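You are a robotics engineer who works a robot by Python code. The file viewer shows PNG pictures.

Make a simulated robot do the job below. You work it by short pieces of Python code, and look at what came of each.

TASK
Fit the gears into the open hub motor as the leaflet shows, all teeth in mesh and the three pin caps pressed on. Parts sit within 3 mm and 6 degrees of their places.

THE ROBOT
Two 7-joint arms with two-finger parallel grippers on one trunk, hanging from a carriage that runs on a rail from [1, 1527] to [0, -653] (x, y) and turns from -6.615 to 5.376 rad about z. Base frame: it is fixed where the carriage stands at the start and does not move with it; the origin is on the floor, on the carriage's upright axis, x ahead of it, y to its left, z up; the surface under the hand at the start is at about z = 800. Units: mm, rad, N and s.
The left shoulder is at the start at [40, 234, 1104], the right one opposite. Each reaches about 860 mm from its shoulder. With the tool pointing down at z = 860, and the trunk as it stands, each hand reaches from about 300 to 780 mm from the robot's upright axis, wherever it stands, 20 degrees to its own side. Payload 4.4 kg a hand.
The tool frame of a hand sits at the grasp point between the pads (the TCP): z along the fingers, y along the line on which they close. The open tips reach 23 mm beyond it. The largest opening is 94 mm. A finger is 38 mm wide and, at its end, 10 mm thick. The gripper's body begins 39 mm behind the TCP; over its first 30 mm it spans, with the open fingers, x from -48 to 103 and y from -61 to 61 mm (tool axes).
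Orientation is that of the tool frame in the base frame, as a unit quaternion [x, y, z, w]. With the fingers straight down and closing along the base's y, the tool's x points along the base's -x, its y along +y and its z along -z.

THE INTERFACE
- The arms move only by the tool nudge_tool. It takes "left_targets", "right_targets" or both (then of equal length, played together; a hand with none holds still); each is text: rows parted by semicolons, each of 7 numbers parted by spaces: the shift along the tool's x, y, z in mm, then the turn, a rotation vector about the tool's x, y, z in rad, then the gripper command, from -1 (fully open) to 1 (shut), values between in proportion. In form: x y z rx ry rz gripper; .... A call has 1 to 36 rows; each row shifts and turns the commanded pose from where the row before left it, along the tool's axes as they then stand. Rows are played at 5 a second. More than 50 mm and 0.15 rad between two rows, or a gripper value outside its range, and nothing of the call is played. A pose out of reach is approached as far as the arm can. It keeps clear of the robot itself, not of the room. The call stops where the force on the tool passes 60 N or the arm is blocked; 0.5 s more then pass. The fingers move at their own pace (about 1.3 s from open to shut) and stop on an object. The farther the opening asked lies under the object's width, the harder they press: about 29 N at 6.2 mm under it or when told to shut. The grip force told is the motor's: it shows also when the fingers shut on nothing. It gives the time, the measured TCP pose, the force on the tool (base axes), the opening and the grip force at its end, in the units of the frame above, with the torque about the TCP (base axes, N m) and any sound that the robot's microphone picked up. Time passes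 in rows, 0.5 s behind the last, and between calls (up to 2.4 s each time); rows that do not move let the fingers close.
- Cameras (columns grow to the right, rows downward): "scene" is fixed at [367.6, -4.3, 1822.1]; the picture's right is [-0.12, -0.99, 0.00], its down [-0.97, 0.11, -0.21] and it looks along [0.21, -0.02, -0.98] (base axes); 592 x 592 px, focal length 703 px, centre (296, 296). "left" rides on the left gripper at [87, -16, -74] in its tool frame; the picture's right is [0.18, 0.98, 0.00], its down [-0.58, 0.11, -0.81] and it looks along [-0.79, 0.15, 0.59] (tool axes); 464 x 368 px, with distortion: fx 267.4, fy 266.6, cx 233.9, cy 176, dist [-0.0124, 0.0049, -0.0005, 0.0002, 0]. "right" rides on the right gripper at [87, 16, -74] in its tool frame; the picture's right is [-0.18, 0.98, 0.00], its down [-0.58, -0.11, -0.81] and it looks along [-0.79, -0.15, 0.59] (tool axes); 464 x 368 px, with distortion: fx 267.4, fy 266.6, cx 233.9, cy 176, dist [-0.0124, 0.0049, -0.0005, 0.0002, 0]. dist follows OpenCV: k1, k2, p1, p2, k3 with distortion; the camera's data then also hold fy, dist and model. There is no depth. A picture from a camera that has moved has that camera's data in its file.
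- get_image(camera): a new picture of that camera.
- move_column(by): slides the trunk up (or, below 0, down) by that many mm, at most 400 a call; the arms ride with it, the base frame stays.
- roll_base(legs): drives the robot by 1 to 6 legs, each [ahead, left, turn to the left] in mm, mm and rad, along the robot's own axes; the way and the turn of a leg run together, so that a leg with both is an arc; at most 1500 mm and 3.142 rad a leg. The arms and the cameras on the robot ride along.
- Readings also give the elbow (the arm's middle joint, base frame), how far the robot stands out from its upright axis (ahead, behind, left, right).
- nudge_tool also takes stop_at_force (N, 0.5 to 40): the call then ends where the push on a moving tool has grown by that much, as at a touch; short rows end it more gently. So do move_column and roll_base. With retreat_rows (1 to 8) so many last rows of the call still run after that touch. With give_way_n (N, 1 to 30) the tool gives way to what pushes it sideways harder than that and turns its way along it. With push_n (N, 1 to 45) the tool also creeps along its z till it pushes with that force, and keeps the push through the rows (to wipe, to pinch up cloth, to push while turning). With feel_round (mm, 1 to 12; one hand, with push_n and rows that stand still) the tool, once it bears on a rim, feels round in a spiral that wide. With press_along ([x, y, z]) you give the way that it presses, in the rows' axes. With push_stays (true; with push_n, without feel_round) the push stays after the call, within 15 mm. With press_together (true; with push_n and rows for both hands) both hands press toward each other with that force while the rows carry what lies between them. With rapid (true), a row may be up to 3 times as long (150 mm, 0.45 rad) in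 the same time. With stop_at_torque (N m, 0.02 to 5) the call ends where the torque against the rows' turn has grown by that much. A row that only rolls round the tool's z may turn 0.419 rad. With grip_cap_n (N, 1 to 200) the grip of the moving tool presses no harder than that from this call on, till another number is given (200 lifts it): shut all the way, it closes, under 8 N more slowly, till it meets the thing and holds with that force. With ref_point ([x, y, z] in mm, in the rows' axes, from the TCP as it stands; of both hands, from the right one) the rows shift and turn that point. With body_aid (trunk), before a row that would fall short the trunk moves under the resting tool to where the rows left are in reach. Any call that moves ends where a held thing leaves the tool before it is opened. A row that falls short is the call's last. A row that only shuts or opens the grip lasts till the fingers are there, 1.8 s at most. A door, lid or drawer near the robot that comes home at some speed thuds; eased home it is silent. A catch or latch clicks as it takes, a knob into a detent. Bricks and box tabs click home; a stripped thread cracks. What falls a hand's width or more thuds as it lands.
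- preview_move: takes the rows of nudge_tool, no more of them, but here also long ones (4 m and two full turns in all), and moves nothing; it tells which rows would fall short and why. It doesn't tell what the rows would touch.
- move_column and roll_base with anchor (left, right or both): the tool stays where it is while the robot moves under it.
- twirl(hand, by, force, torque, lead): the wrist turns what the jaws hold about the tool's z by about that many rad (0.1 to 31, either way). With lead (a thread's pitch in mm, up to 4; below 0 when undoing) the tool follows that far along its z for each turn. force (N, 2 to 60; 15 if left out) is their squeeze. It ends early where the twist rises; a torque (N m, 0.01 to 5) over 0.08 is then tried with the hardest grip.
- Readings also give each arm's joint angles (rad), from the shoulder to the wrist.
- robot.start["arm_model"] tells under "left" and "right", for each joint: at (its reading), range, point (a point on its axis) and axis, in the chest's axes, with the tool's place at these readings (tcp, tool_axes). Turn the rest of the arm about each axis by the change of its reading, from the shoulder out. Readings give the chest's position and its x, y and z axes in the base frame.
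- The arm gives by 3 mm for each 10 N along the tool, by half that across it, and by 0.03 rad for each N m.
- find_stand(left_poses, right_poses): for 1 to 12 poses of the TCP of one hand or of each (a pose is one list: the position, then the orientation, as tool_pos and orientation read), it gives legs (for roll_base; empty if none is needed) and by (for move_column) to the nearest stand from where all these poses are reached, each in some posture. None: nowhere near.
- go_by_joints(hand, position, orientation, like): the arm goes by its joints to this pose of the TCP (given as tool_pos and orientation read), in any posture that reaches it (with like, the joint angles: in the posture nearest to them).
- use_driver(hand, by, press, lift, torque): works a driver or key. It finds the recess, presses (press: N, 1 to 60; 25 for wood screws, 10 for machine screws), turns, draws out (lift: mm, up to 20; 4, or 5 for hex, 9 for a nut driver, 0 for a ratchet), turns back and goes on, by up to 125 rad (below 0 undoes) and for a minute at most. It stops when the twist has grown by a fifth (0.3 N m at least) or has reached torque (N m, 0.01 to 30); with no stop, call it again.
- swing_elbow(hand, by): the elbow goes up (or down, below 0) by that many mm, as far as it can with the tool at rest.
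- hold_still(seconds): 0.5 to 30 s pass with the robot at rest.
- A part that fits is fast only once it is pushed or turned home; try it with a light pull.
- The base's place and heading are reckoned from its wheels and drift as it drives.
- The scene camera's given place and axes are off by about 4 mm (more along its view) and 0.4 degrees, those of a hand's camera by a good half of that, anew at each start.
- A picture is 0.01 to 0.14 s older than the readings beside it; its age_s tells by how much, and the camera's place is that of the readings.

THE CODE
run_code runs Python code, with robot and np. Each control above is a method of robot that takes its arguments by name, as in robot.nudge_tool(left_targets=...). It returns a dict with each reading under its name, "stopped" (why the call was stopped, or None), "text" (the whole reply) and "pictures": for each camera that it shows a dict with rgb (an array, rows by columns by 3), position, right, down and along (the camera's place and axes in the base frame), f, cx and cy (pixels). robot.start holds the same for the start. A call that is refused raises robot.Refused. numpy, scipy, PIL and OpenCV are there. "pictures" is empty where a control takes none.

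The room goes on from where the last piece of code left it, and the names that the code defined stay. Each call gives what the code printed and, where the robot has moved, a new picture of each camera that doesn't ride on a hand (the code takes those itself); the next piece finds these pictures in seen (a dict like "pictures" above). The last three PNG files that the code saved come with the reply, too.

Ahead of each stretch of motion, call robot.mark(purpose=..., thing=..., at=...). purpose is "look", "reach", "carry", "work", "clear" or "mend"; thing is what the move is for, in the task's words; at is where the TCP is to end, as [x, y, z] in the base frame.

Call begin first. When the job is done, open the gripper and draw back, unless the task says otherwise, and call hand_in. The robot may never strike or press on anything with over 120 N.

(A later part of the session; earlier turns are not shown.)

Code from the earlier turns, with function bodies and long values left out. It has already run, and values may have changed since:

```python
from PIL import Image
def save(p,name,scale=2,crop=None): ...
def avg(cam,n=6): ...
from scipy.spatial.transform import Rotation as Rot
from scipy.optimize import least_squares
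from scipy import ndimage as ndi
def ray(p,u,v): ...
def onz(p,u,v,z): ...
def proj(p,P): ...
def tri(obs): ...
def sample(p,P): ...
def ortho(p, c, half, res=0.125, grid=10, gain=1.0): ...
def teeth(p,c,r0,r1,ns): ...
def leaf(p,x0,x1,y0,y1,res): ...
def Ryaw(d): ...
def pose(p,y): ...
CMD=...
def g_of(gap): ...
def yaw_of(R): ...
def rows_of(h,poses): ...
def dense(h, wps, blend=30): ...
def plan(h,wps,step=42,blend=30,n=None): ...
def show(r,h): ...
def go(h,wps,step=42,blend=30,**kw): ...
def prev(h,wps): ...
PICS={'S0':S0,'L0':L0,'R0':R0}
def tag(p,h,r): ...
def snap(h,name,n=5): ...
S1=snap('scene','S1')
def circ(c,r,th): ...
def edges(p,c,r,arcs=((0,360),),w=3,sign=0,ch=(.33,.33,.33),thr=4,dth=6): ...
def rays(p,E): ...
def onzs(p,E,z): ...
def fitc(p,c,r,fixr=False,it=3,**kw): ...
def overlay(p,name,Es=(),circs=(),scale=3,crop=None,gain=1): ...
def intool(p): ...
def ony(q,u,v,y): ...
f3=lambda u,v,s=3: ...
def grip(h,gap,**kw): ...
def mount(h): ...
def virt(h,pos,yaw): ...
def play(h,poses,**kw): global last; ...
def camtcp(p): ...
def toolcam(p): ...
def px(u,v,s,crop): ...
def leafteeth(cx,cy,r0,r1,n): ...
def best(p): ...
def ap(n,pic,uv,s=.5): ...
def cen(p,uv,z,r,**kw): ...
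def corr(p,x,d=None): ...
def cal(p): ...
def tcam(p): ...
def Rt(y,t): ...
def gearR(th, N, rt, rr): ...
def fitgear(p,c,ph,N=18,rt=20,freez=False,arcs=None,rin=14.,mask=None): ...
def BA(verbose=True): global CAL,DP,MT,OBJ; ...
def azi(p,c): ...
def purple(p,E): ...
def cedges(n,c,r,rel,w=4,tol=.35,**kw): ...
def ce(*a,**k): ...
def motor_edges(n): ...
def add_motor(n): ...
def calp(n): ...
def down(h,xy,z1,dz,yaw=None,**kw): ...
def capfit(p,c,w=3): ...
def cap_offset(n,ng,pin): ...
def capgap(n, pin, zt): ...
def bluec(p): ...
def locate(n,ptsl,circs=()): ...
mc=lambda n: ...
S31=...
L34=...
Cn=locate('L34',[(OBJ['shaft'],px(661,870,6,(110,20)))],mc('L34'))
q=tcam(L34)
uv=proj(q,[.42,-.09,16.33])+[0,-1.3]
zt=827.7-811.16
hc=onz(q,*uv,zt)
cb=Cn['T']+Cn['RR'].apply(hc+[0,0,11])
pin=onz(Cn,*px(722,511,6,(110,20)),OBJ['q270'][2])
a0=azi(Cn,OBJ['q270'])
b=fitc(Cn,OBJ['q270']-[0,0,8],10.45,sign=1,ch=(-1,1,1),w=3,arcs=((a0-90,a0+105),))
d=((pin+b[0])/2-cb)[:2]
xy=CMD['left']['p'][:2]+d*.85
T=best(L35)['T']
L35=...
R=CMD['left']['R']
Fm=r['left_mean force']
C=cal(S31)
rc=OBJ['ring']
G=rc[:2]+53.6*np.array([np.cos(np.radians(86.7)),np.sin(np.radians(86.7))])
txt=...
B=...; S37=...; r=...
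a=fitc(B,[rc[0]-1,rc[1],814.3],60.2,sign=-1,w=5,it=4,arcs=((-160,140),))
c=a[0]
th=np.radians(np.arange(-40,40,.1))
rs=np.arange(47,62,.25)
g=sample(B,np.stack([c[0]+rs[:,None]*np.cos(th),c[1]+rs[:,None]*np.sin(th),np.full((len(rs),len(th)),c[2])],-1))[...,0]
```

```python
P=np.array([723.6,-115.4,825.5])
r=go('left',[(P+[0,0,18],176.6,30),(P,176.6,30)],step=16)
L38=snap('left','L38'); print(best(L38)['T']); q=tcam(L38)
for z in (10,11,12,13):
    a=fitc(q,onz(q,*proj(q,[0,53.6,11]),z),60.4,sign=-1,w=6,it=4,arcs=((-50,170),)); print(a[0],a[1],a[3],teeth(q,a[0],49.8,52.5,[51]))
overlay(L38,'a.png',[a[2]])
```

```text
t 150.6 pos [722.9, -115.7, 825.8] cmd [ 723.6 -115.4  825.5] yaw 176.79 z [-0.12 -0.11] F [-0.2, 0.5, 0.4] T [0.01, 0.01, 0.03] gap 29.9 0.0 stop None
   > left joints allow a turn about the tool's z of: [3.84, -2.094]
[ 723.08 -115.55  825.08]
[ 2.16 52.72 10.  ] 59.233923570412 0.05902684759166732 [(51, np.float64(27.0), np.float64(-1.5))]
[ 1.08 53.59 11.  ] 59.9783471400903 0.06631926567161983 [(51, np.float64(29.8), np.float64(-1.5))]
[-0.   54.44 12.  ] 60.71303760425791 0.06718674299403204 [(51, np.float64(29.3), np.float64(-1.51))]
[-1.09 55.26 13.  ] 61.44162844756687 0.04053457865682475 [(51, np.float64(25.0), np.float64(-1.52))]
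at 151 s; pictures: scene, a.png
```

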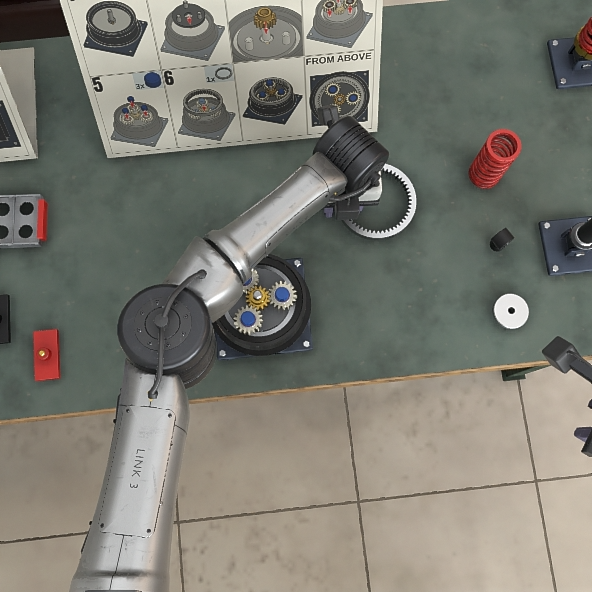

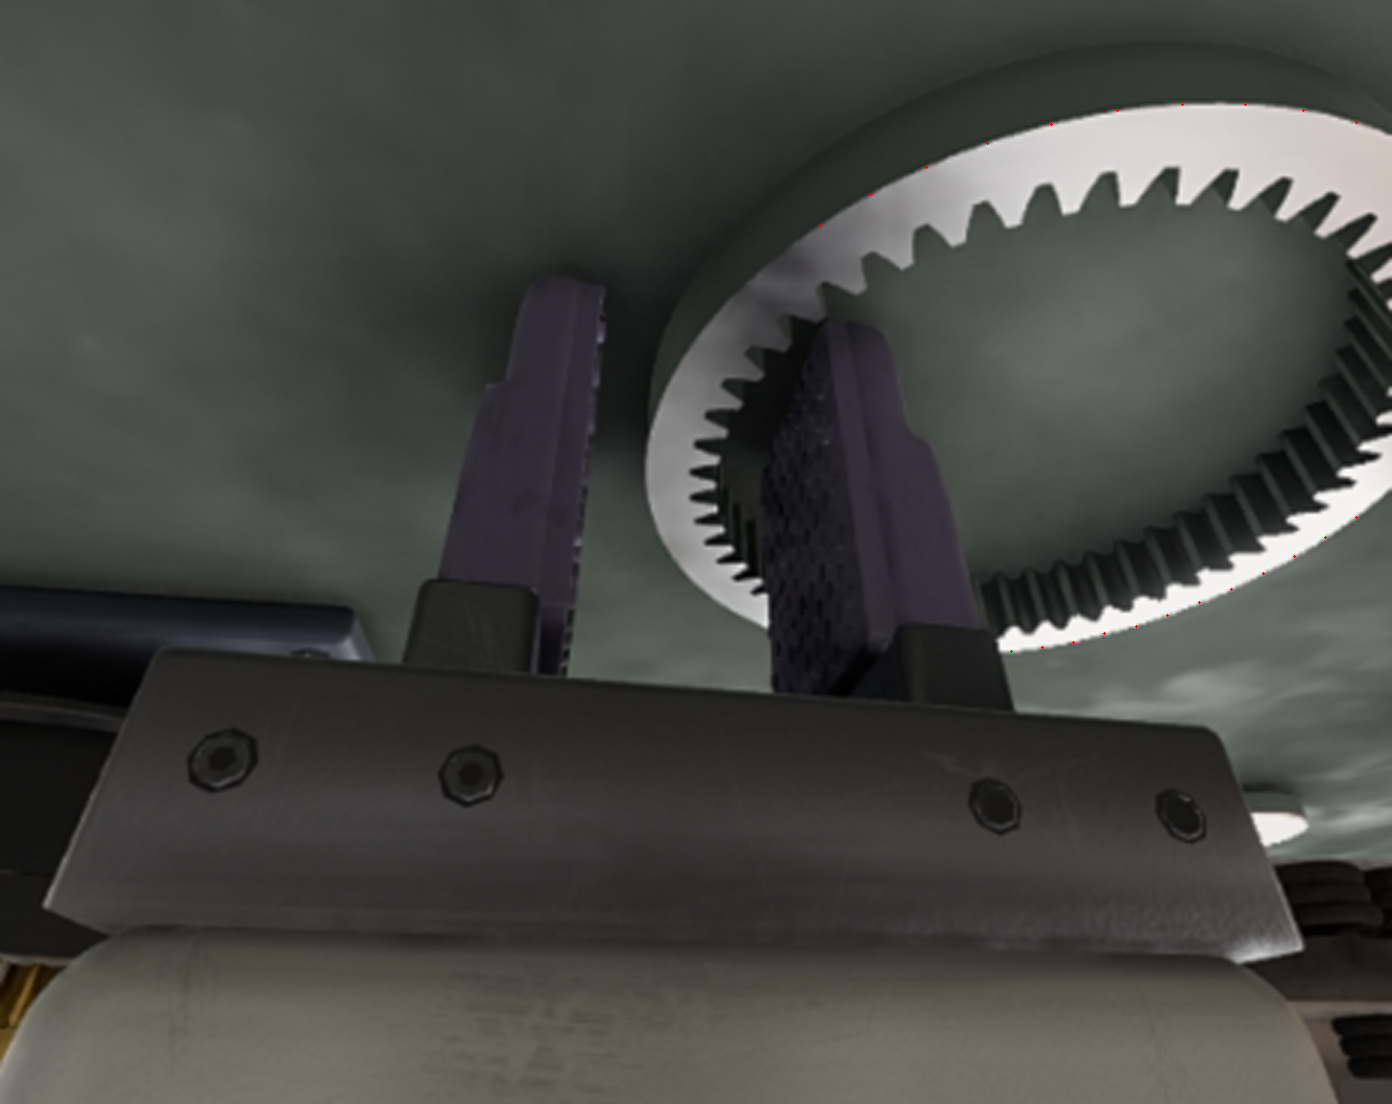

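```python
P=P+[.8,-.3,-.6]
r=play('left',[(P,Ryaw(176.6),g_of(26)),(P,Ryaw(176.6),1)])
L39=snap('left','L39')
robot.mark(purpose='carry',thing='ring gear',at=[575,76,896])
r=play('left',[(P+[0,0,z],Ryaw(176.6),1) for z in (1,2.5,4.5,6.5,8.5,10.5,12,13,13,13)])
L40=snap('left','L40')
def ringfit(p,x0,arcs=((-100,170),),w=6):
    # x: centre (3), tilt about x, y (rad), in the frame of camera p
    x=np.array(x0,float)
    def camf(x):
        Ri=Rot.from_rotvec([x[3],x[4],0]).inv(); q=dict(p); q['position']=Ri.apply(p['position']-x[:3])
        for k in('right','down','along'): q[k]=Ri.apply(p[k])
        return q
    for k in range(5):
        E=edges(camf(x),np.zeros(3),60.4,arcs=arcs,w=max(1.5,w*.6**k),sign=-1,dth=3,thr=8); im=p['f32']; pm=ndi.binary_dilation(ndi.binary_opening((im[...,2]-im[...,1]>9)&(im[...,1]<120),iterations=2),iterations=4)
        E=E[~pm[E[:,1].round().astype(int),E[:,0].round().astype(int)]]
        o=least_squares(lambda v:np.linalg.norm(onzs(camf(v),E,0)[:,:2],axis=1)-60.4,x,loss='cauchy',f_scale=.2,x_scale=[1,1,1,.02,.02]); x=o.x
    ph=teeth(camf(x),np.zeros(3),49.8,52.5,[51])[0]
    print('ring',x[:3],'tilt',np.degrees(x[3:]),'phase',ph[1:],len(E),np.median(np.abs(o.fun))); return x,ph[2],E
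AR=((-130,165),)
for p in (L38,L39,L40): x,ph,E=ringfit(tcam(p),[0,54,11.5,0,0],AR,10)
overlay(L39,'a.png',scale=5,crop=(170,0,464,230),gain=1.3);overlay(L40,'b.png',[E],scale=5,crop=(170,0,464,230),gain=1.3)
```

```text
t 151.5 pos [723.1, -116.1, 825.0] cmd [ 724.4 -115.7  824.9] yaw 176.33 z [-0.12 -0.11] F [0.2, -0.5, -0.4] T [0.07, 0.13, 0.01] gap 12.9 29.0 stop None
   > left joints allow a turn about the tool's z of: [3.84, -2.094]
t 153.6 pos [723.2, -116.0, 839.4] cmd [ 724.4 -115.7  837.9] yaw 176.33 z [-0.11  0.23] F [-0.7, 0.0, -2.8] T [0.13, -0.04, 0.01] gap 12.9 29.0 stop None
   > left_mean force: [-0.01, 0.25, -2.61]
   > right_mean force: [-0.4, -0.4, 0.18]
   > left joints allow a turn about the tool's z of: [3.84, -2.094]
ring [ 0.6  53.66 11.2 ] tilt [0.04 0.16] phase (np.float64(30.2), np.float64(-1.56)) 71 0.03791803698499052
ring [-0.31 53.58 11.16] tilt [0.03 0.18] phase (np.float64(28.3), np.float64(-1.78)) 61 0.036172212183679164
ring [-0.34 53.58 11.25] tilt [0.17 0.19] phase (np.float64(28.4), np.float64(-1.72)) 61 0.03599809654330244
at 154 s; pictures: scene, a.png, b.png
```

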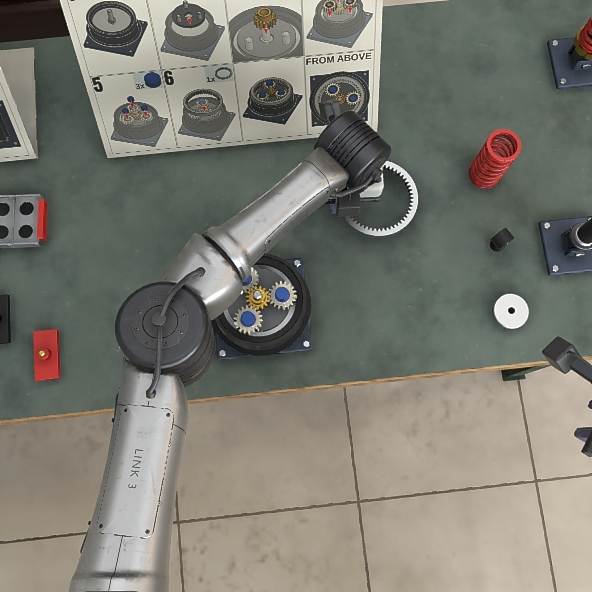

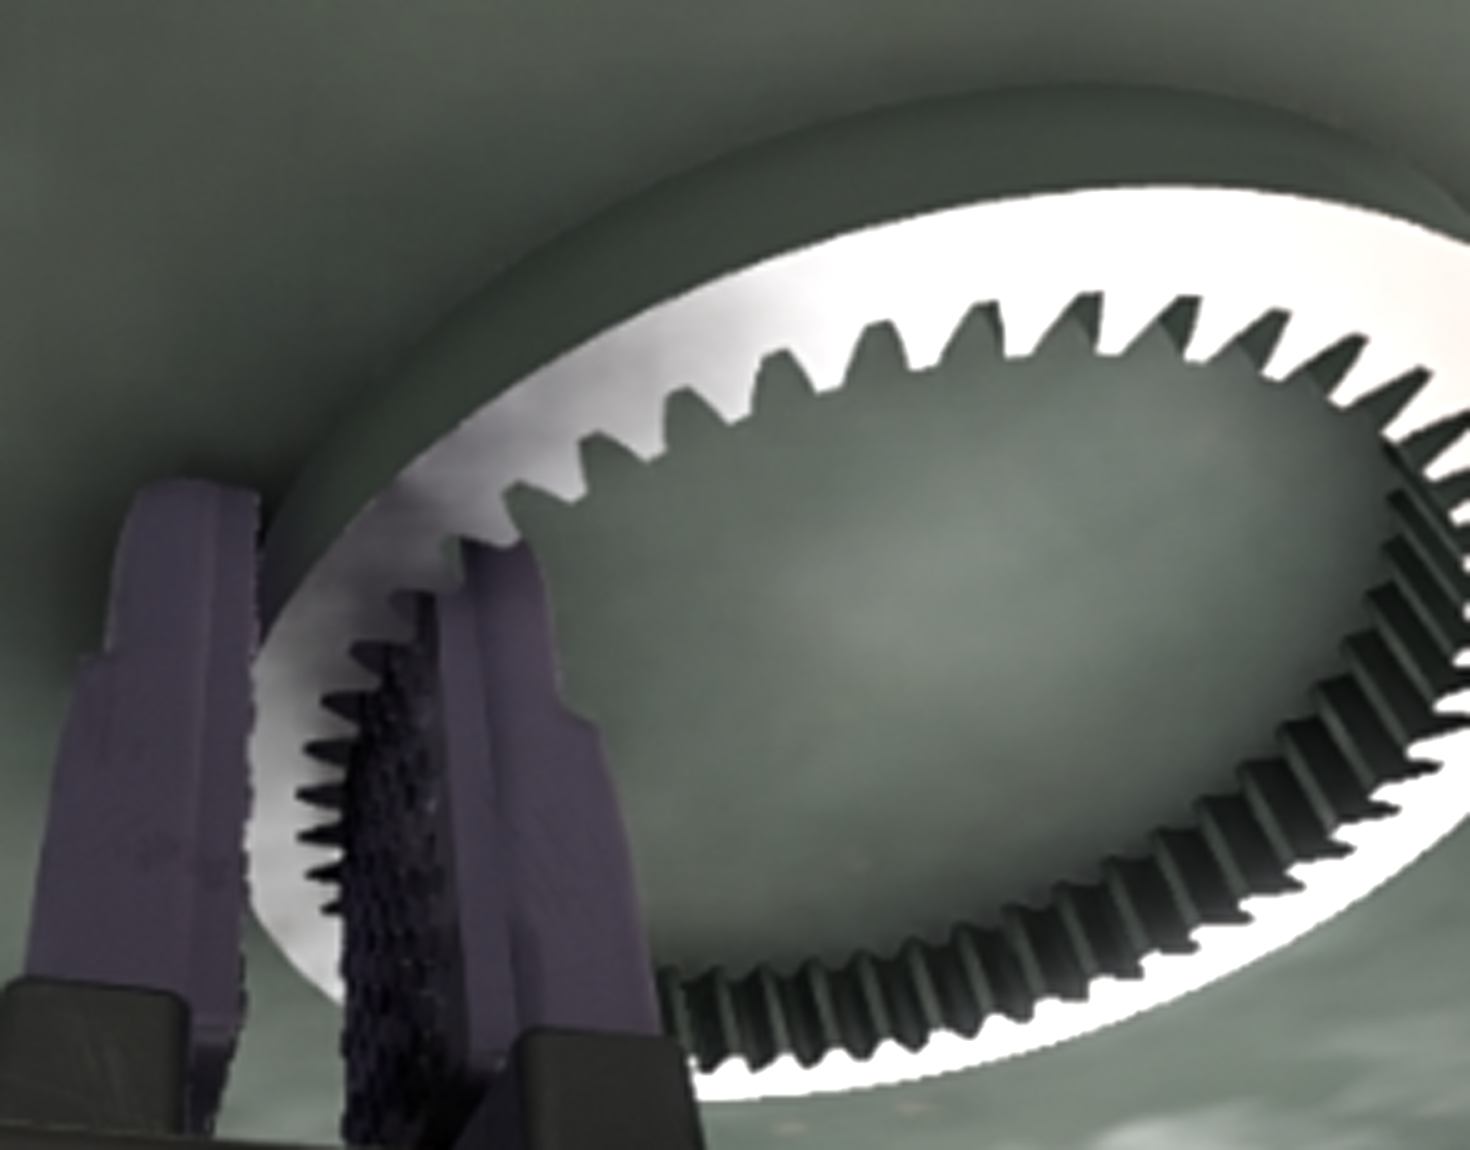

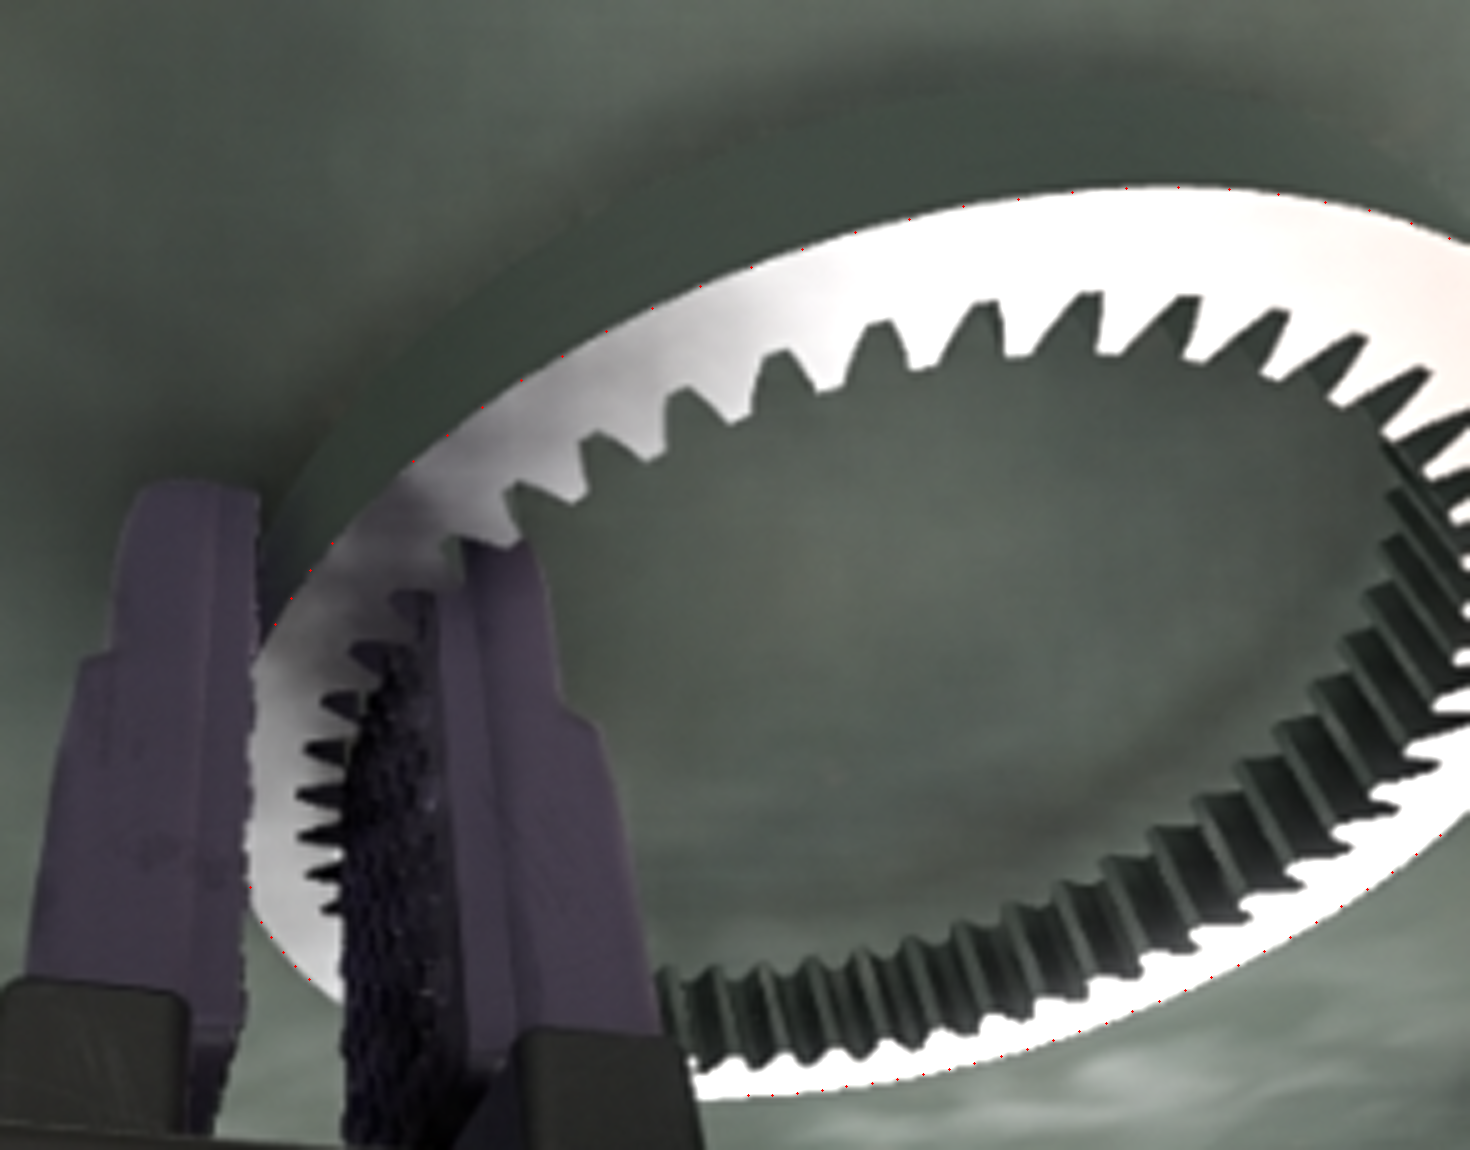

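```python
C=cal(S37); print(teeth(C,[575.1,22.8,879.7],14,16.5,[15]),[teeth(C,[OBJ[k][0],OBJ[k][1]+.3,879.7],17,19.5,[18]) for k in('q30','q150','q270')],OBJ['shaft'],np.mean([OBJ[k] for k in('q30','q150','q270')],0))
r=go('left',[([P[0],P[1],942],176.6,None),([576.4,76.6,950],179.7,None),([576.4,76.6,916],179.7,None)],step=22,blend=28)
L41=snap('left','L41'); S41=snap('scene','S41'); B=cal(L41); print(B['T'])
x,ph,E=ringfit(tcam(L41),[-.3,53.6,11.25,0,0],AR,2)
overlay(B,'a.png',[E],[(OBJ['shaft'],4.2),(OBJ['rim'][:3],OBJ['rim'][3])]+[(OBJ[k]+[0,0,4.1],7.9) for k in('q30','q150','q270')],scale=5,crop=(170,0,464,230),gain=1.2)
```

```text
[(15, np.float64(21.3), np.float64(5.68))] [[(18, np.float64(3.6), np.float64(-1.82))], [(18, np.float64(28.3), np.float64(-1.02))], [(18, np.float64(27.1), np.float64(-0.23))]] [575.02  22.87 902.19] [575.1   22.4  887.76]
t 158.0 pos [574.4, 76.5, 915.9] cmd [576.4  76.6 916. ] yaw 179.77 z [0.   0.11] F [-1.0, -0.5, -2.9] T [0.16, 0.0, 0.01] gap 12.9 28.6 stop None
   > left joints allow a turn about the tool's z of: [4.189, -1.571]
[573.97  77.72 916.47]
ring [-0.32 53.53 11.26] tilt [0.26 0.19] phase (np.float64(25.2), np.float64(-1.67)) 55 0.030853270093238905
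at 158 s; pictures: scene, a.png
```

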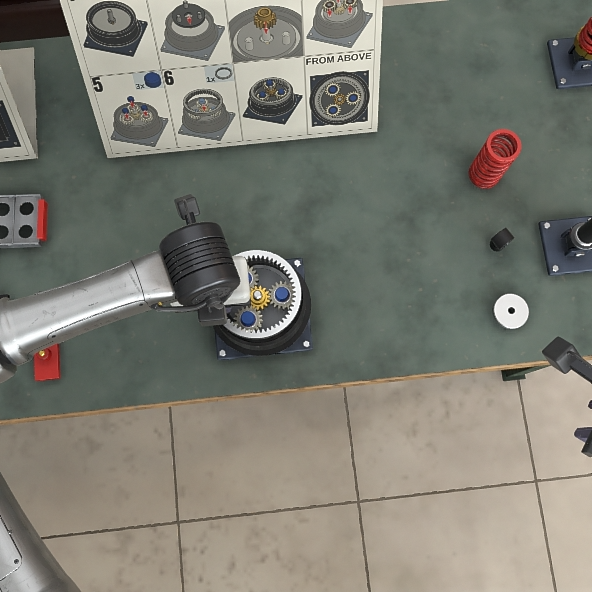

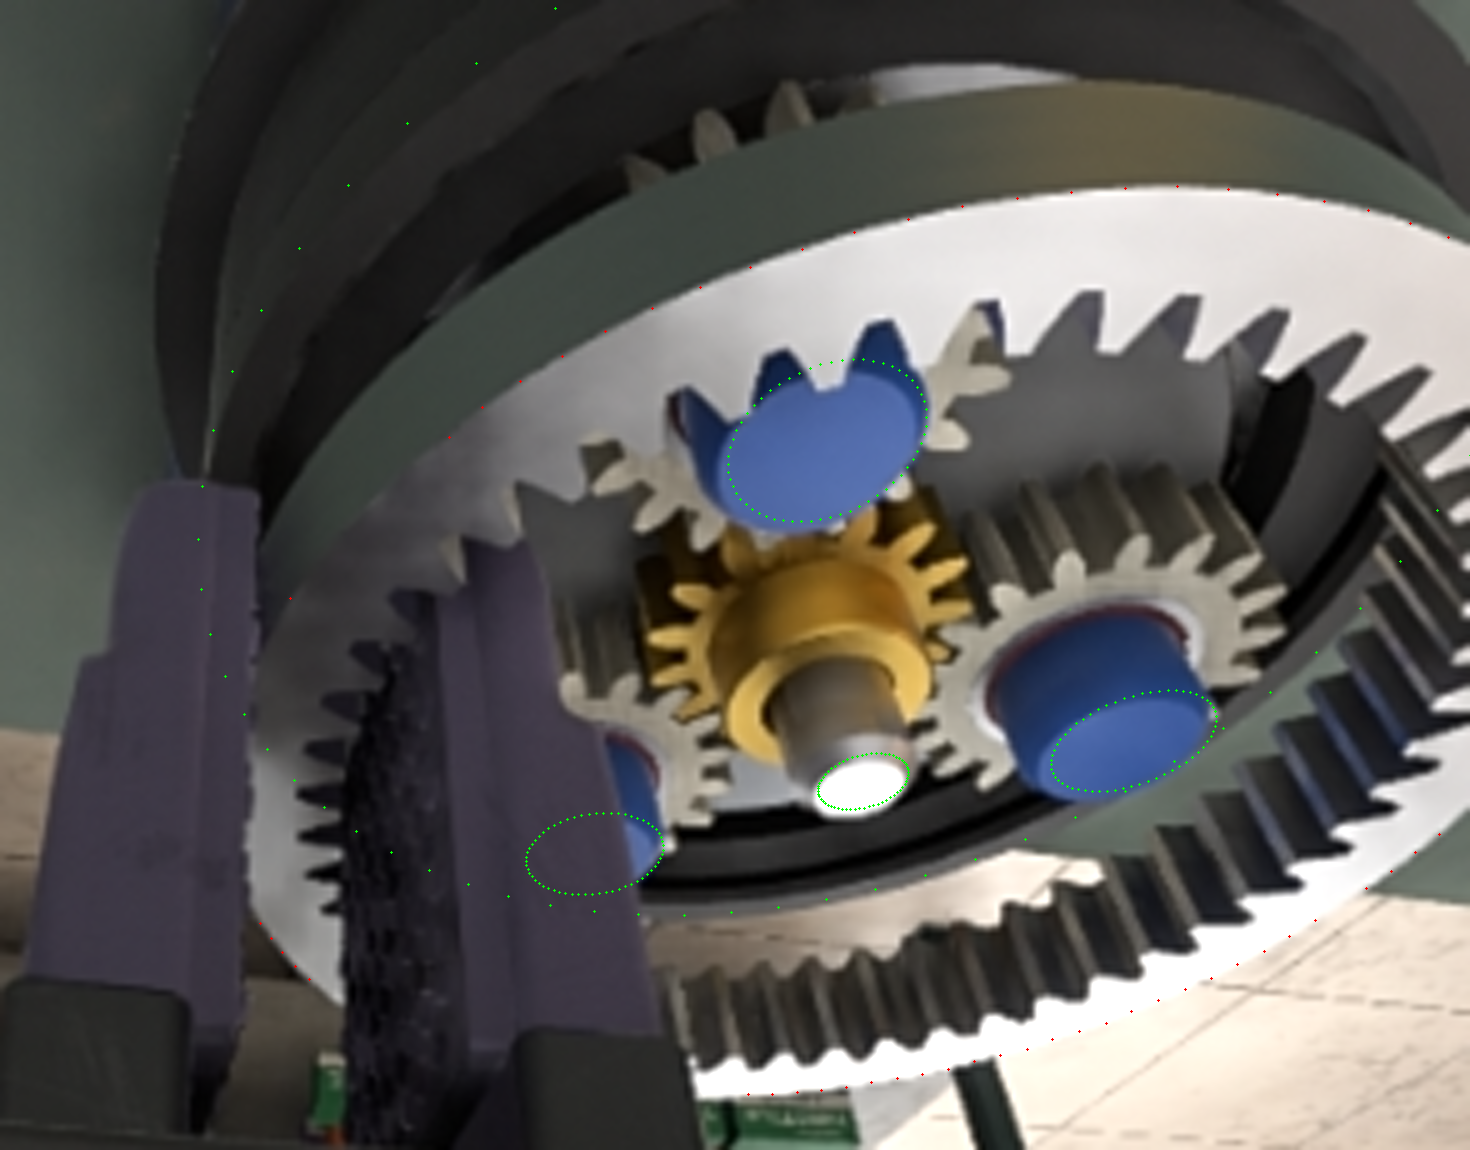

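```python
Er=ce('L41',OBJ['rim'][:3],66,((170,200),),sign=1,ch=(0,1,0),thr=6)
Cn=locate('L41',[(OBJ['shaft'],px(860,786,5,(170,0)))],[(OBJ['rim'],Er)])
top=Cn['T']+Cn['RR'].apply(x[:3]); print('hand cam: ring top centre',top,'phase',(yaw_of(Cn['RR'])-180-ph)%(360/51))
C=cal(S41); a=fitc(C,top,60.4,fixr=True,sign=-1,w=2,arcs=((-210,20),)); print('scene',a[0],a[3],teeth(C,a[0],49.8,52.5,[51]))
C31=cal(S31)
for k in('q30','q150','q270'):
    for nm,Cc in(('S31',C31),('S37',cal(S37))):
        if nm=='S37' and k!='q270': continue
        a0={'q30':30,'q150':150,'q270':270}[k]; g=fitgear(Cc,[*OBJ[k][:2],879.7],-.5,arcs=((a0-120,a0+120),)); 
        gapdir=np.radians(a0+g[1]); pt=g[0][:2]+18*np.array([np.cos(gapdir),np.sin(gapdir)])-OBJ['shaft'][:2]
        print(k,nm,g,'ring tooth wanted',np.degrees(np.arctan2(pt[1],pt[0]))%(360/51))
print('housing by scene',fitc(C31,OBJ['ledge'][:3],OBJ['ledge'][3],fixr=True,sign=-1,w=2,arcs=((62,118),(182,238),(302,358)))[0])
```

```text
L41 [573.84  22.13 872.01] 65.97 7 7
L41 shift [ 0.32 -0.19 -0.62  0.35 -0.34  0.04] cost 1.369753518630714
hand cam: ring top centre [573.77  24.03 904.48] phase 1.4475231291234376
scene [575.42  24.47 904.48] 0.11694826677835835 [(51, np.float64(30.1), np.float64(1.46))]
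q30 S31 (array([603.8,  38.9, 879.7]), np.float64(-0.5181502511049566), np.float64(0.8487125873677333)) ring tooth wanted 1.0146200918310697
q150 S31 (array([546.22,  39.18, 879.7 ]), np.float64(-1.1556832153115368), np.float64(0.8340892097381696)) ring tooth wanted 1.6699431792640844
q270 S31 (array([574.82, -10.47, 879.7 ]), np.float64(-0.004813308836953412), np.float64(0.8739699933445094)) ring tooth wanted 1.537114546531182
q270 S37 (array([574.86, -10.49, 879.7 ]), np.float64(0.140617470678847), np.float64(0.8181295871362821)) ring tooth wanted 1.6265547422175608
housing by scene [575.13  22.39 867.57]
at 158 s; pictures: none, as the robot has not moved
```

```python
xy=np.array([576.1,74.7])
r=down('left',xy,908,2.7,yaw=179.7)
S42=snap('scene','S42'); C=cal(S42); a=fitc(C,[575,22.7,r['left_tool_pos'][2]-10.8],60.4,fixr=True,sign=-1,w=3,arcs=((-210,20),)); print('scene',a[0],a[3],teeth(C,a[0],49.8,52.5,[51]))
d=np.array([575.0,22.55])-a[0][:2]; print(d); assert np.abs(d).max()<2
xy=xy+d*.8
r=down('left',xy,892,lambda z:.7 if z>902 else 1.1,stop_at_force=5)
L43=snap('left','L43'); S43=snap('scene','S43'); B=cal(L43); print(B['T'])
x,ph,E=ringfit(tcam(L43),[-.3,53.6,11.25,0,0],AR,4)
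overlay(B,'a.png',scale=5,crop=(170,0,464,230),gain=1.2); Image.fromarray(ortho(cal(S43),[575.1,22.5,882],70,.14)).save('b.png')
```

```text
t 158.9 pos [574.5, 73.4, 910.4] cmd [576.1  74.7 908. ] yaw 179.77 z [0.   0.11] F [0.1, 0.3, -2.9] T [0.15, 0.0, -0.02] gap 12.9 29.4 stop None
   > left joints allow a turn about the tool's z of: [4.189, -1.571]
scene [573.99  21.94 899.6 ] 0.09018630384883863 [(51, np.float64(29.5), np.float64(1.58))]
[1.01 0.61]
t 163.2 pos [575.4, 76.1, 895.9] cmd [576.71  75.07 895.93] yaw 179.66 z [ 0.11 -0.  ] F [-2.3, 1.2, -1.2] T [0.06, -0.03, -0.11] gap 12.9 28.6 stop stopped in row 18 (left hand): the force on the tool changed by as much as was asked; the commanded pose now lies on the row's line, as far along as the tool got
   > left joints allow a turn about the tool's z of: [4.189, -1.571]
   > stopped in row 18 (left hand): the force on the tool changed by as much as was asked; the commanded pose now lies on the row's line, as far along as the tool got
[575.61  76.6  895.71]
ring [-0.32 53.56 11.21] tilt [0.29 0.21] phase (np.float64(23.5), np.float64(-1.62)) 61 0.038830438654244404
at 163 s; pictures: scene, a.png, b.png
```

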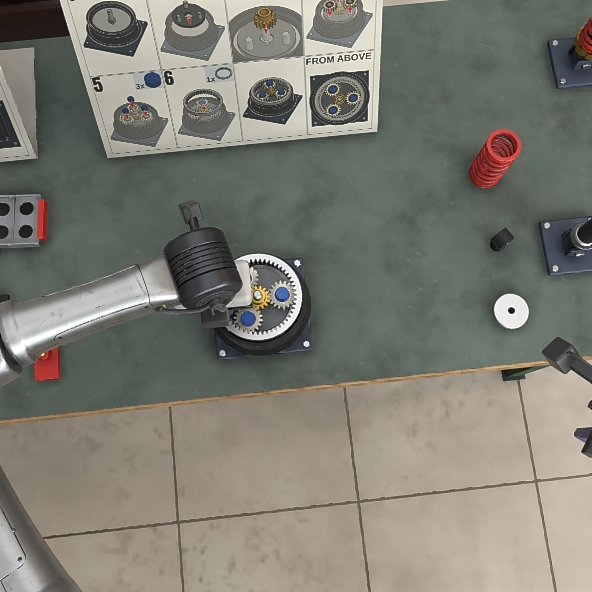

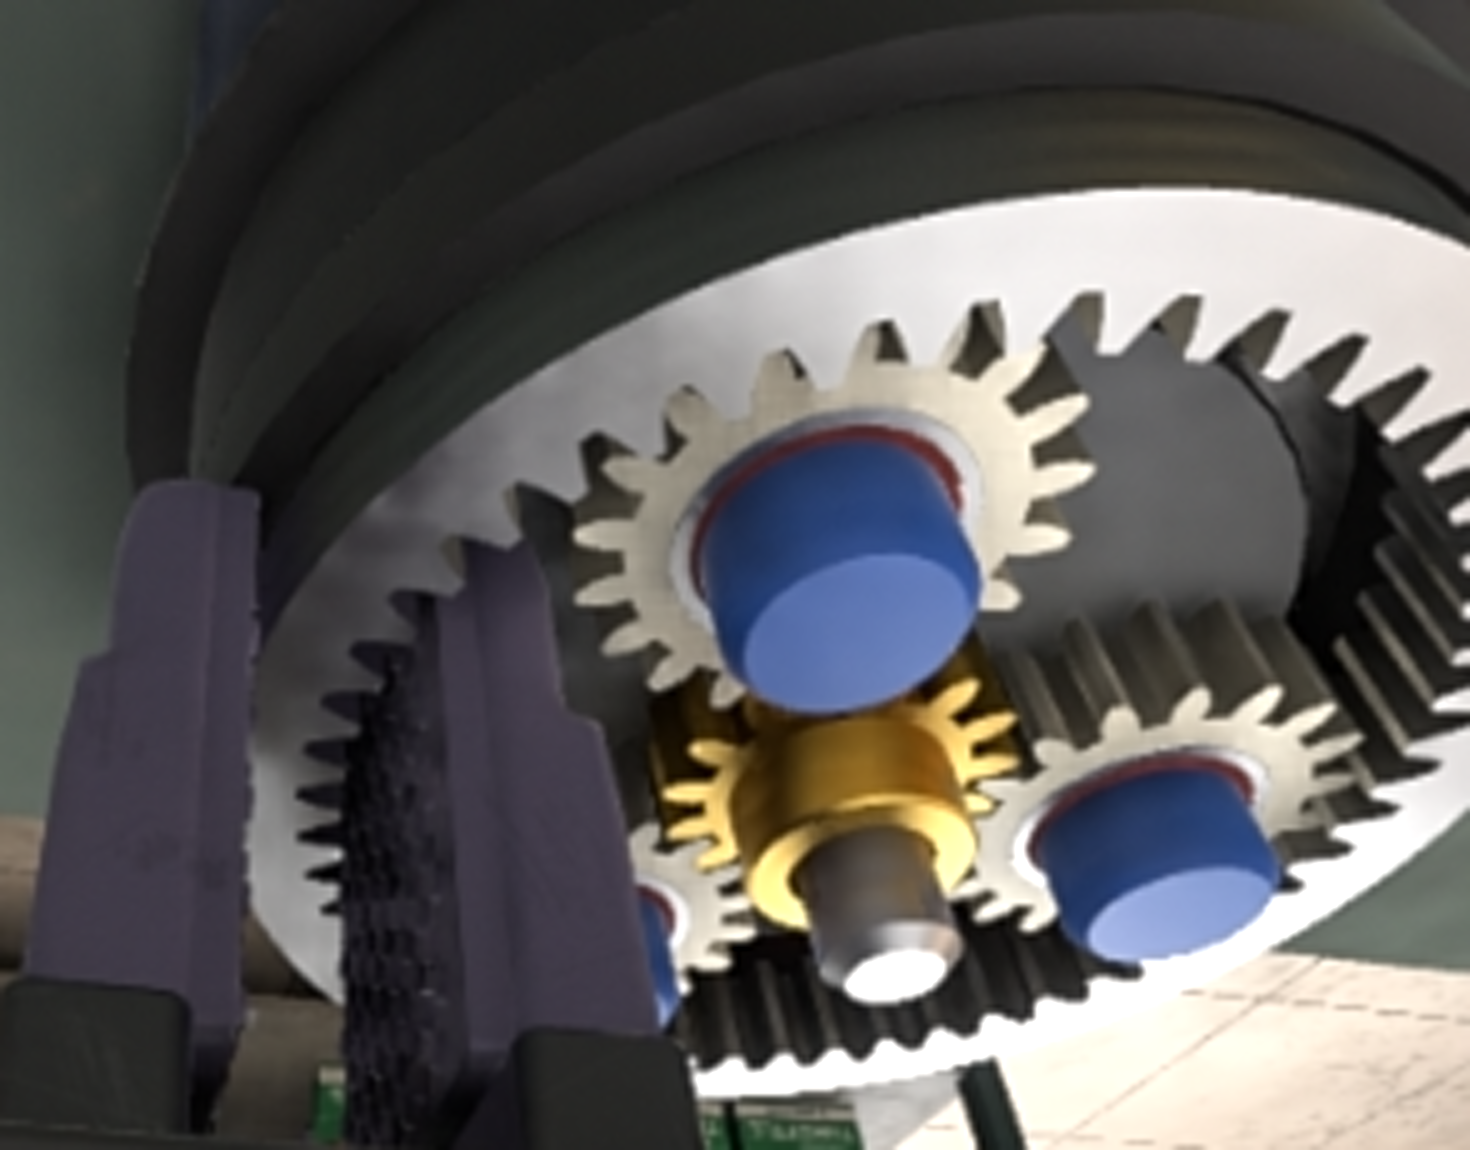

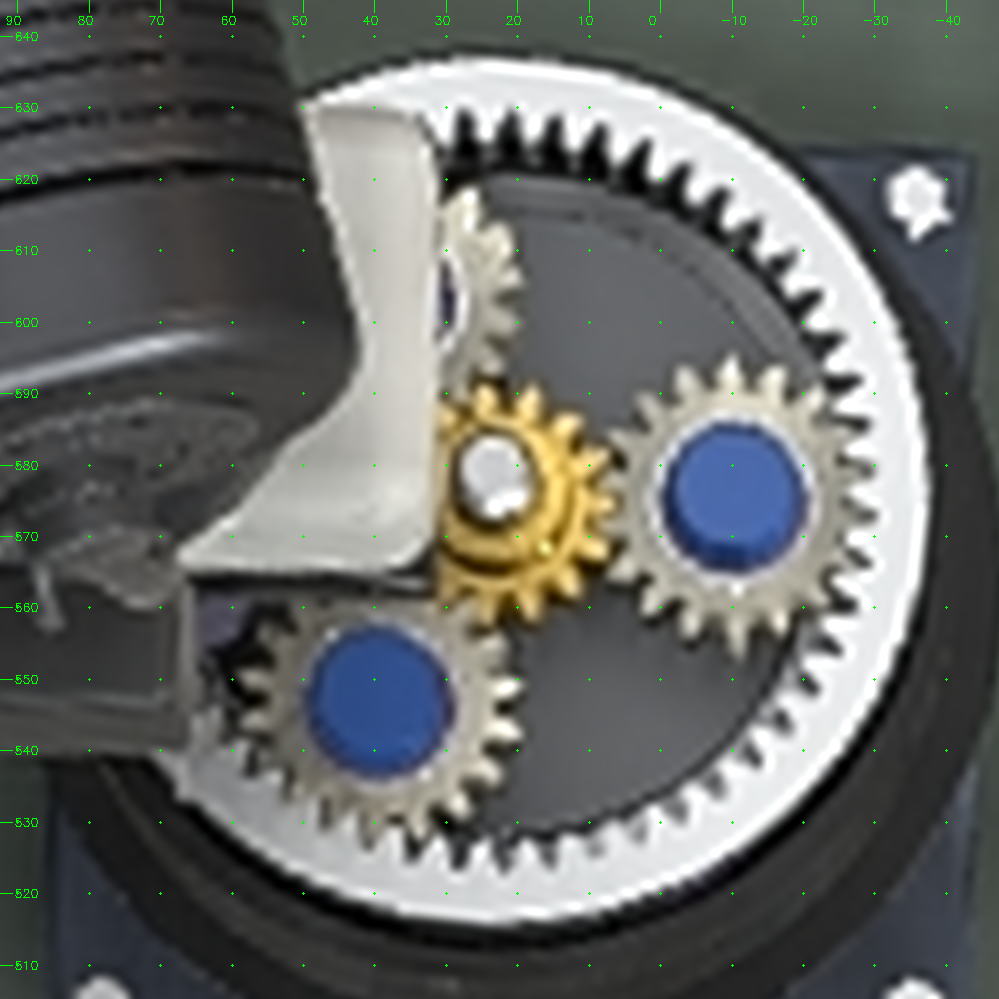

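```python
robot.mark(purpose='clear',thing='ring gear',at=[575,76,897])
xy=xy+[-.5,.2]; R=CMD['left']['R']
r=play('left',[(np.array([*xy,896]),R,g_of(17))]*3)
L44=snap('left','L44'); S44=snap('scene','S44'); B=cal(L44); print(B['T'])
x,ph,E=ringfit(tcam(L44),[-.3,53.6,14,0,0],AR,9)
print(B['T']+B['RR'].apply(x[:3]))
overlay(B,'a.png',[E],scale=5,crop=(170,0,464,230),gain=1.2)
```

```text
t 164.1 pos [575.3, 74.6, 896.4] cmd [576.4   75.39 896.  ] yaw 179.54 z [ 0.11 -0.  ] F [-0.4, 1.1, -0.7] T [-0.01, 0.0, -0.01] gap 16.8 0.0 stop None
   > left_mean force: [-0.03, -0.28, 0.36]
   > right_mean force: [0.48, -0.34, 0.13]
   > left joints allow a turn about the tool's z of: [4.189, -1.571]
[575.54  74.87 895.54]
ring [-0.95 52.77 13.31] tilt [-0.01 -0.19] phase (np.float64(27.2), np.float64(-1.53)) 65 0.037235102274685516
[574.19  22.11 882.24]
at 164 s; pictures: scene, a.png
```

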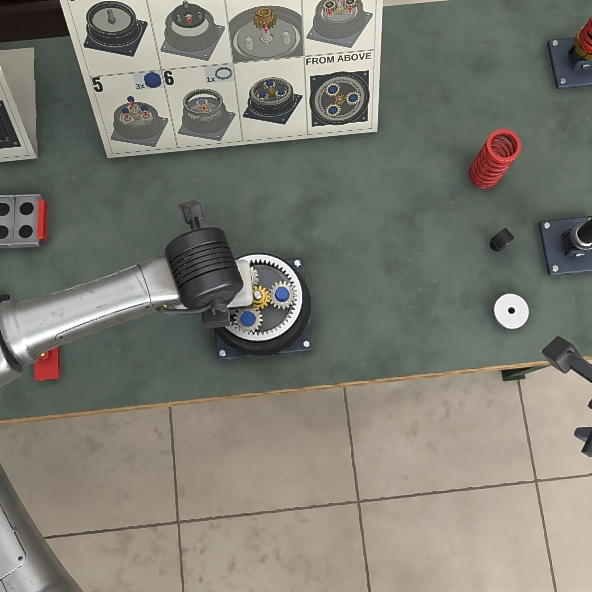

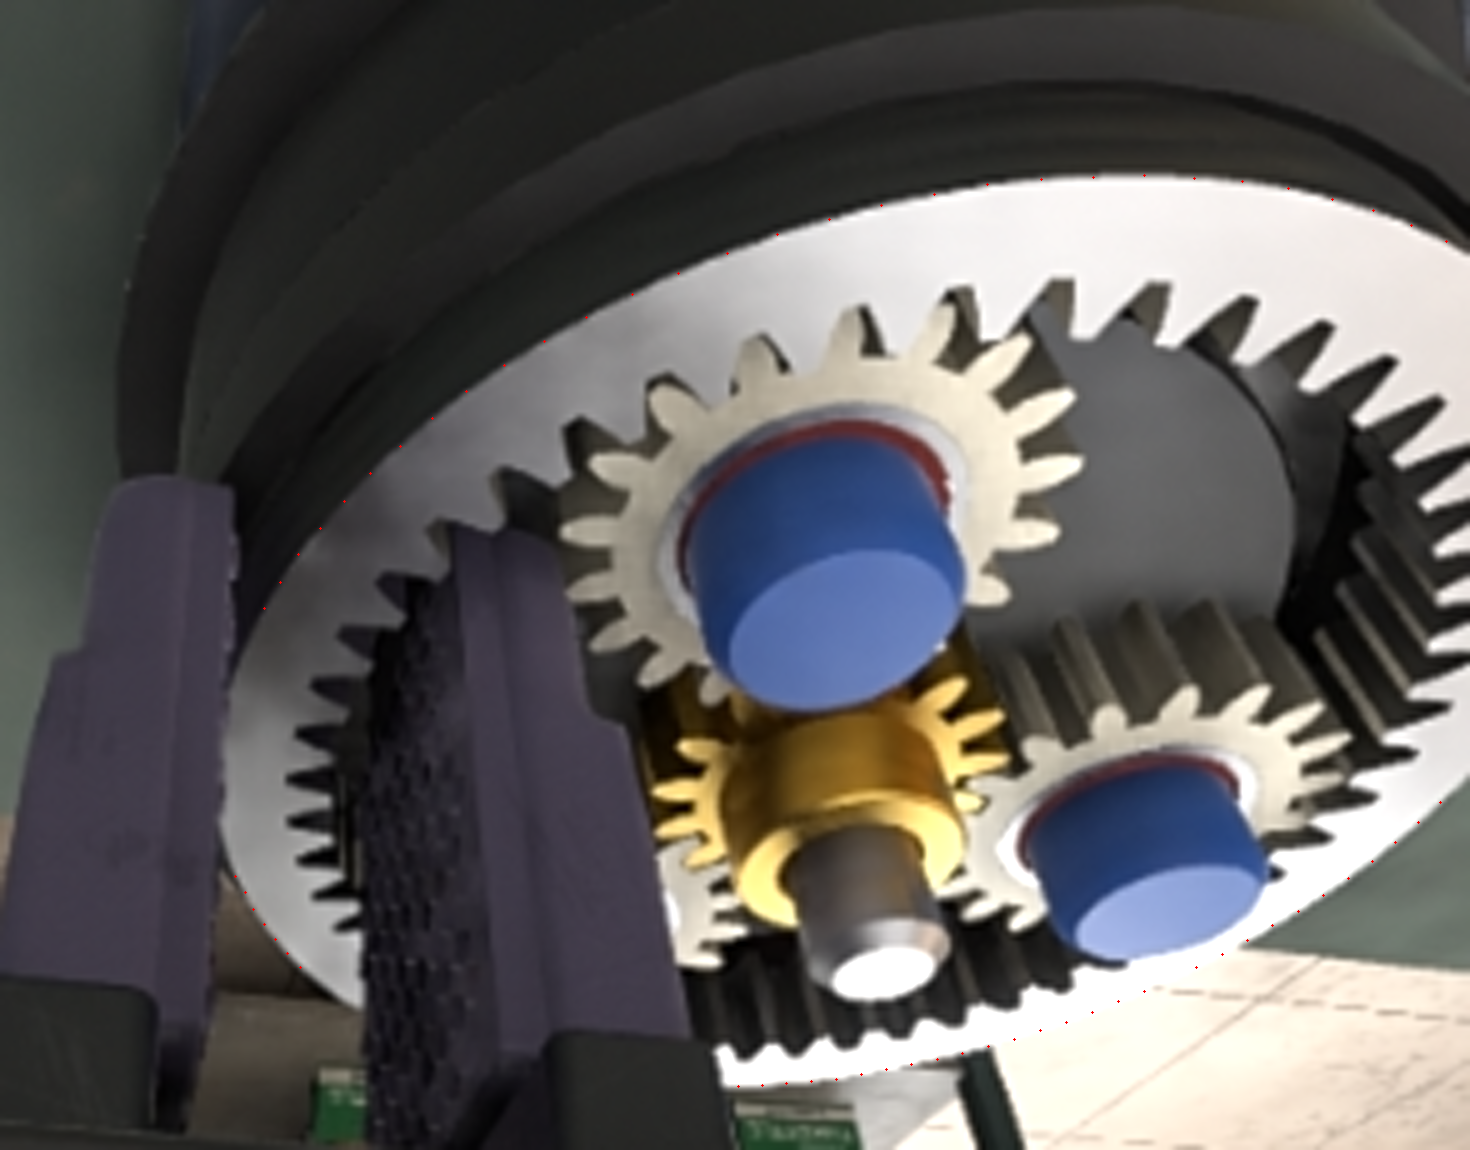

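```python
q=tcam(L41); E=edges(q,np.array([-.3,53.5,25.]),60.4,arcs=((-15,20),),w=4,sign=-1,dth=3)
for h in (12,13,14,15): print(h,np.median(np.linalg.norm(onzs(q,E,11.1+h)[:,:2]-[-.3,53.5],axis=1)))
print('ledge',OBJ['ledge'],'rim',OBJ['rim'])
for n in('L21','L34','L28'):
    Cn=cal(PICS[n]); a0=azi(Cn,OBJ['rim']); 
    E=edges(Cn,OBJ['ledge'][:3],51.7,arcs=((a0+110,a0+250),),w=3,sign=1,dth=3,thr=4); E=E[~purple(Cn,E)]
    print(n,[(z,round(float(np.median(np.linalg.norm(onzs(Cn,E,z)[:,:2]-OBJ['rim'][:2],axis=1))),2)) for z in(866,867,868,869)])
Image.fromarray(ortho(B,[575,22.5,880],66,.125)).save('a.png')
```

```text
12 60.98526607590608
13 60.68840166138936
14 60.429303483048166
15 60.2545852668695
ledge [575.03  22.86 867.57  51.9 ] rim [575.04  22.85 872.01  66.09]
L21 [(866, 54.14), (867, 52.91), (868, 51.61), (869, 50.45)]
L34 [(866, 54.92), (867, 54.0), (868, 52.77), (869, 51.45)]
L28 [(866, 53.5), (867, 52.77), (868, 52.1), (869, 51.42)]
at 164 s; pictures: a.png
```

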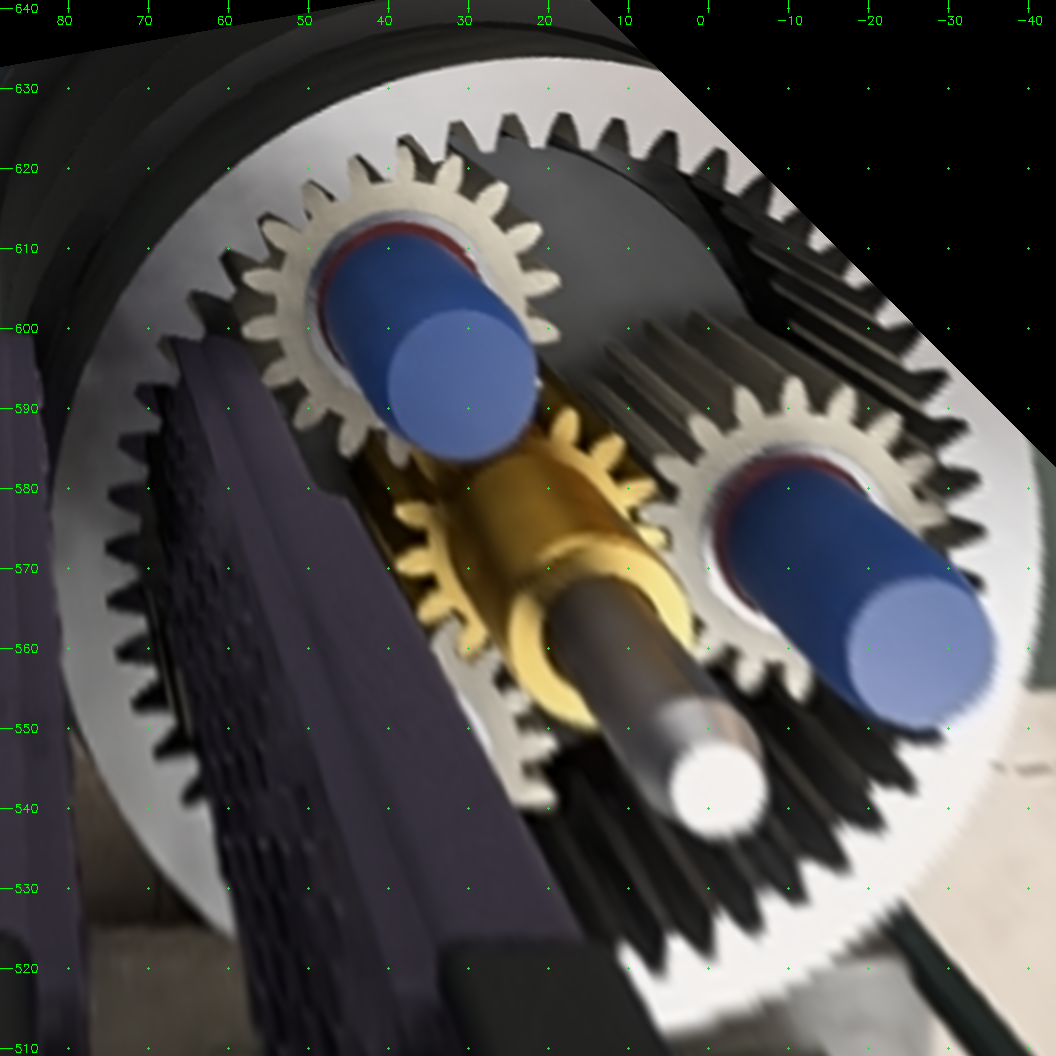

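```python
robot.mark(purpose='clear',thing='ring gear',at=[610,190,1000])
r=go('left',[([*xy,925],179.7,17),([*xy,950],179.7,17),([610,190,1000],179.7,94)],step=30,blend=25)
S45=snap('scene','S45'); L45=snap('left','L45'); C=cal(S45)
a=fitc(C,[575,22.5,882],60.4,sign=-1,w=2); print('ring',a[0],a[1],teeth(C,a[0],49.8,52.5,[51]))
print('sun',teeth(C,[575.1,22.8,879.7],14,16.5,[15]),[teeth(C,[OBJ[k][0],OBJ[k][1]+.3,879.7],17,19.5,[18]) for k in('q30','q150','q270')])
for k in('q30','q150','q270'): print(k,fitc(C,OBJ[k]+[0,0,0],9.8,sign=1,ch=(1,0,0),w=2)[:2],OBJ[k])
Image.fromarray(ortho(C,[575.1,22.5,881],75,.15)).save('a.png')
save(np.hstack([S1['rgb'][:430],S45['rgb'][:430]]),'b.png',1.3)
```

```text
t 166.3 pos [610.9, 189.3, 998.2] cmd [ 610.  190. 1000.] yaw 179.66 z [-0.12 -0.23] F [-0.2, -0.4, -0.1] T [-0.01, 0.0, -0.02] gap 93.8 0.2 stop None
   > left joints allow a turn about the tool's z of: [4.014, -1.92]
ring [575.38  22.83 882.  ] 60.46391028849216 [(51, np.float64(42.5), np.float64(1.22))]
sun [(15, np.float64(31.3), np.float64(6.32))] [[(18, np.float64(26.9), np.float64(-0.16))], [(18, np.float64(22.2), np.float64(-1.38))], [(18, np.float64(22.5), np.float64(0.83))]]
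q30 (array([602.33,  38.69, 887.76]), np.float64(10.368259429078785)) [603.65  39.01 887.76]
q150 (array([545.55,  39.03, 887.75]), np.float64(10.223847449943463)) [546.46  38.79 887.75]
q270 (array([573.85, -10.21, 887.76]), np.float64(10.412914565907045)) [575.19 -10.59 887.76]
at 166 s; pictures: scene, a.png, b.png
```

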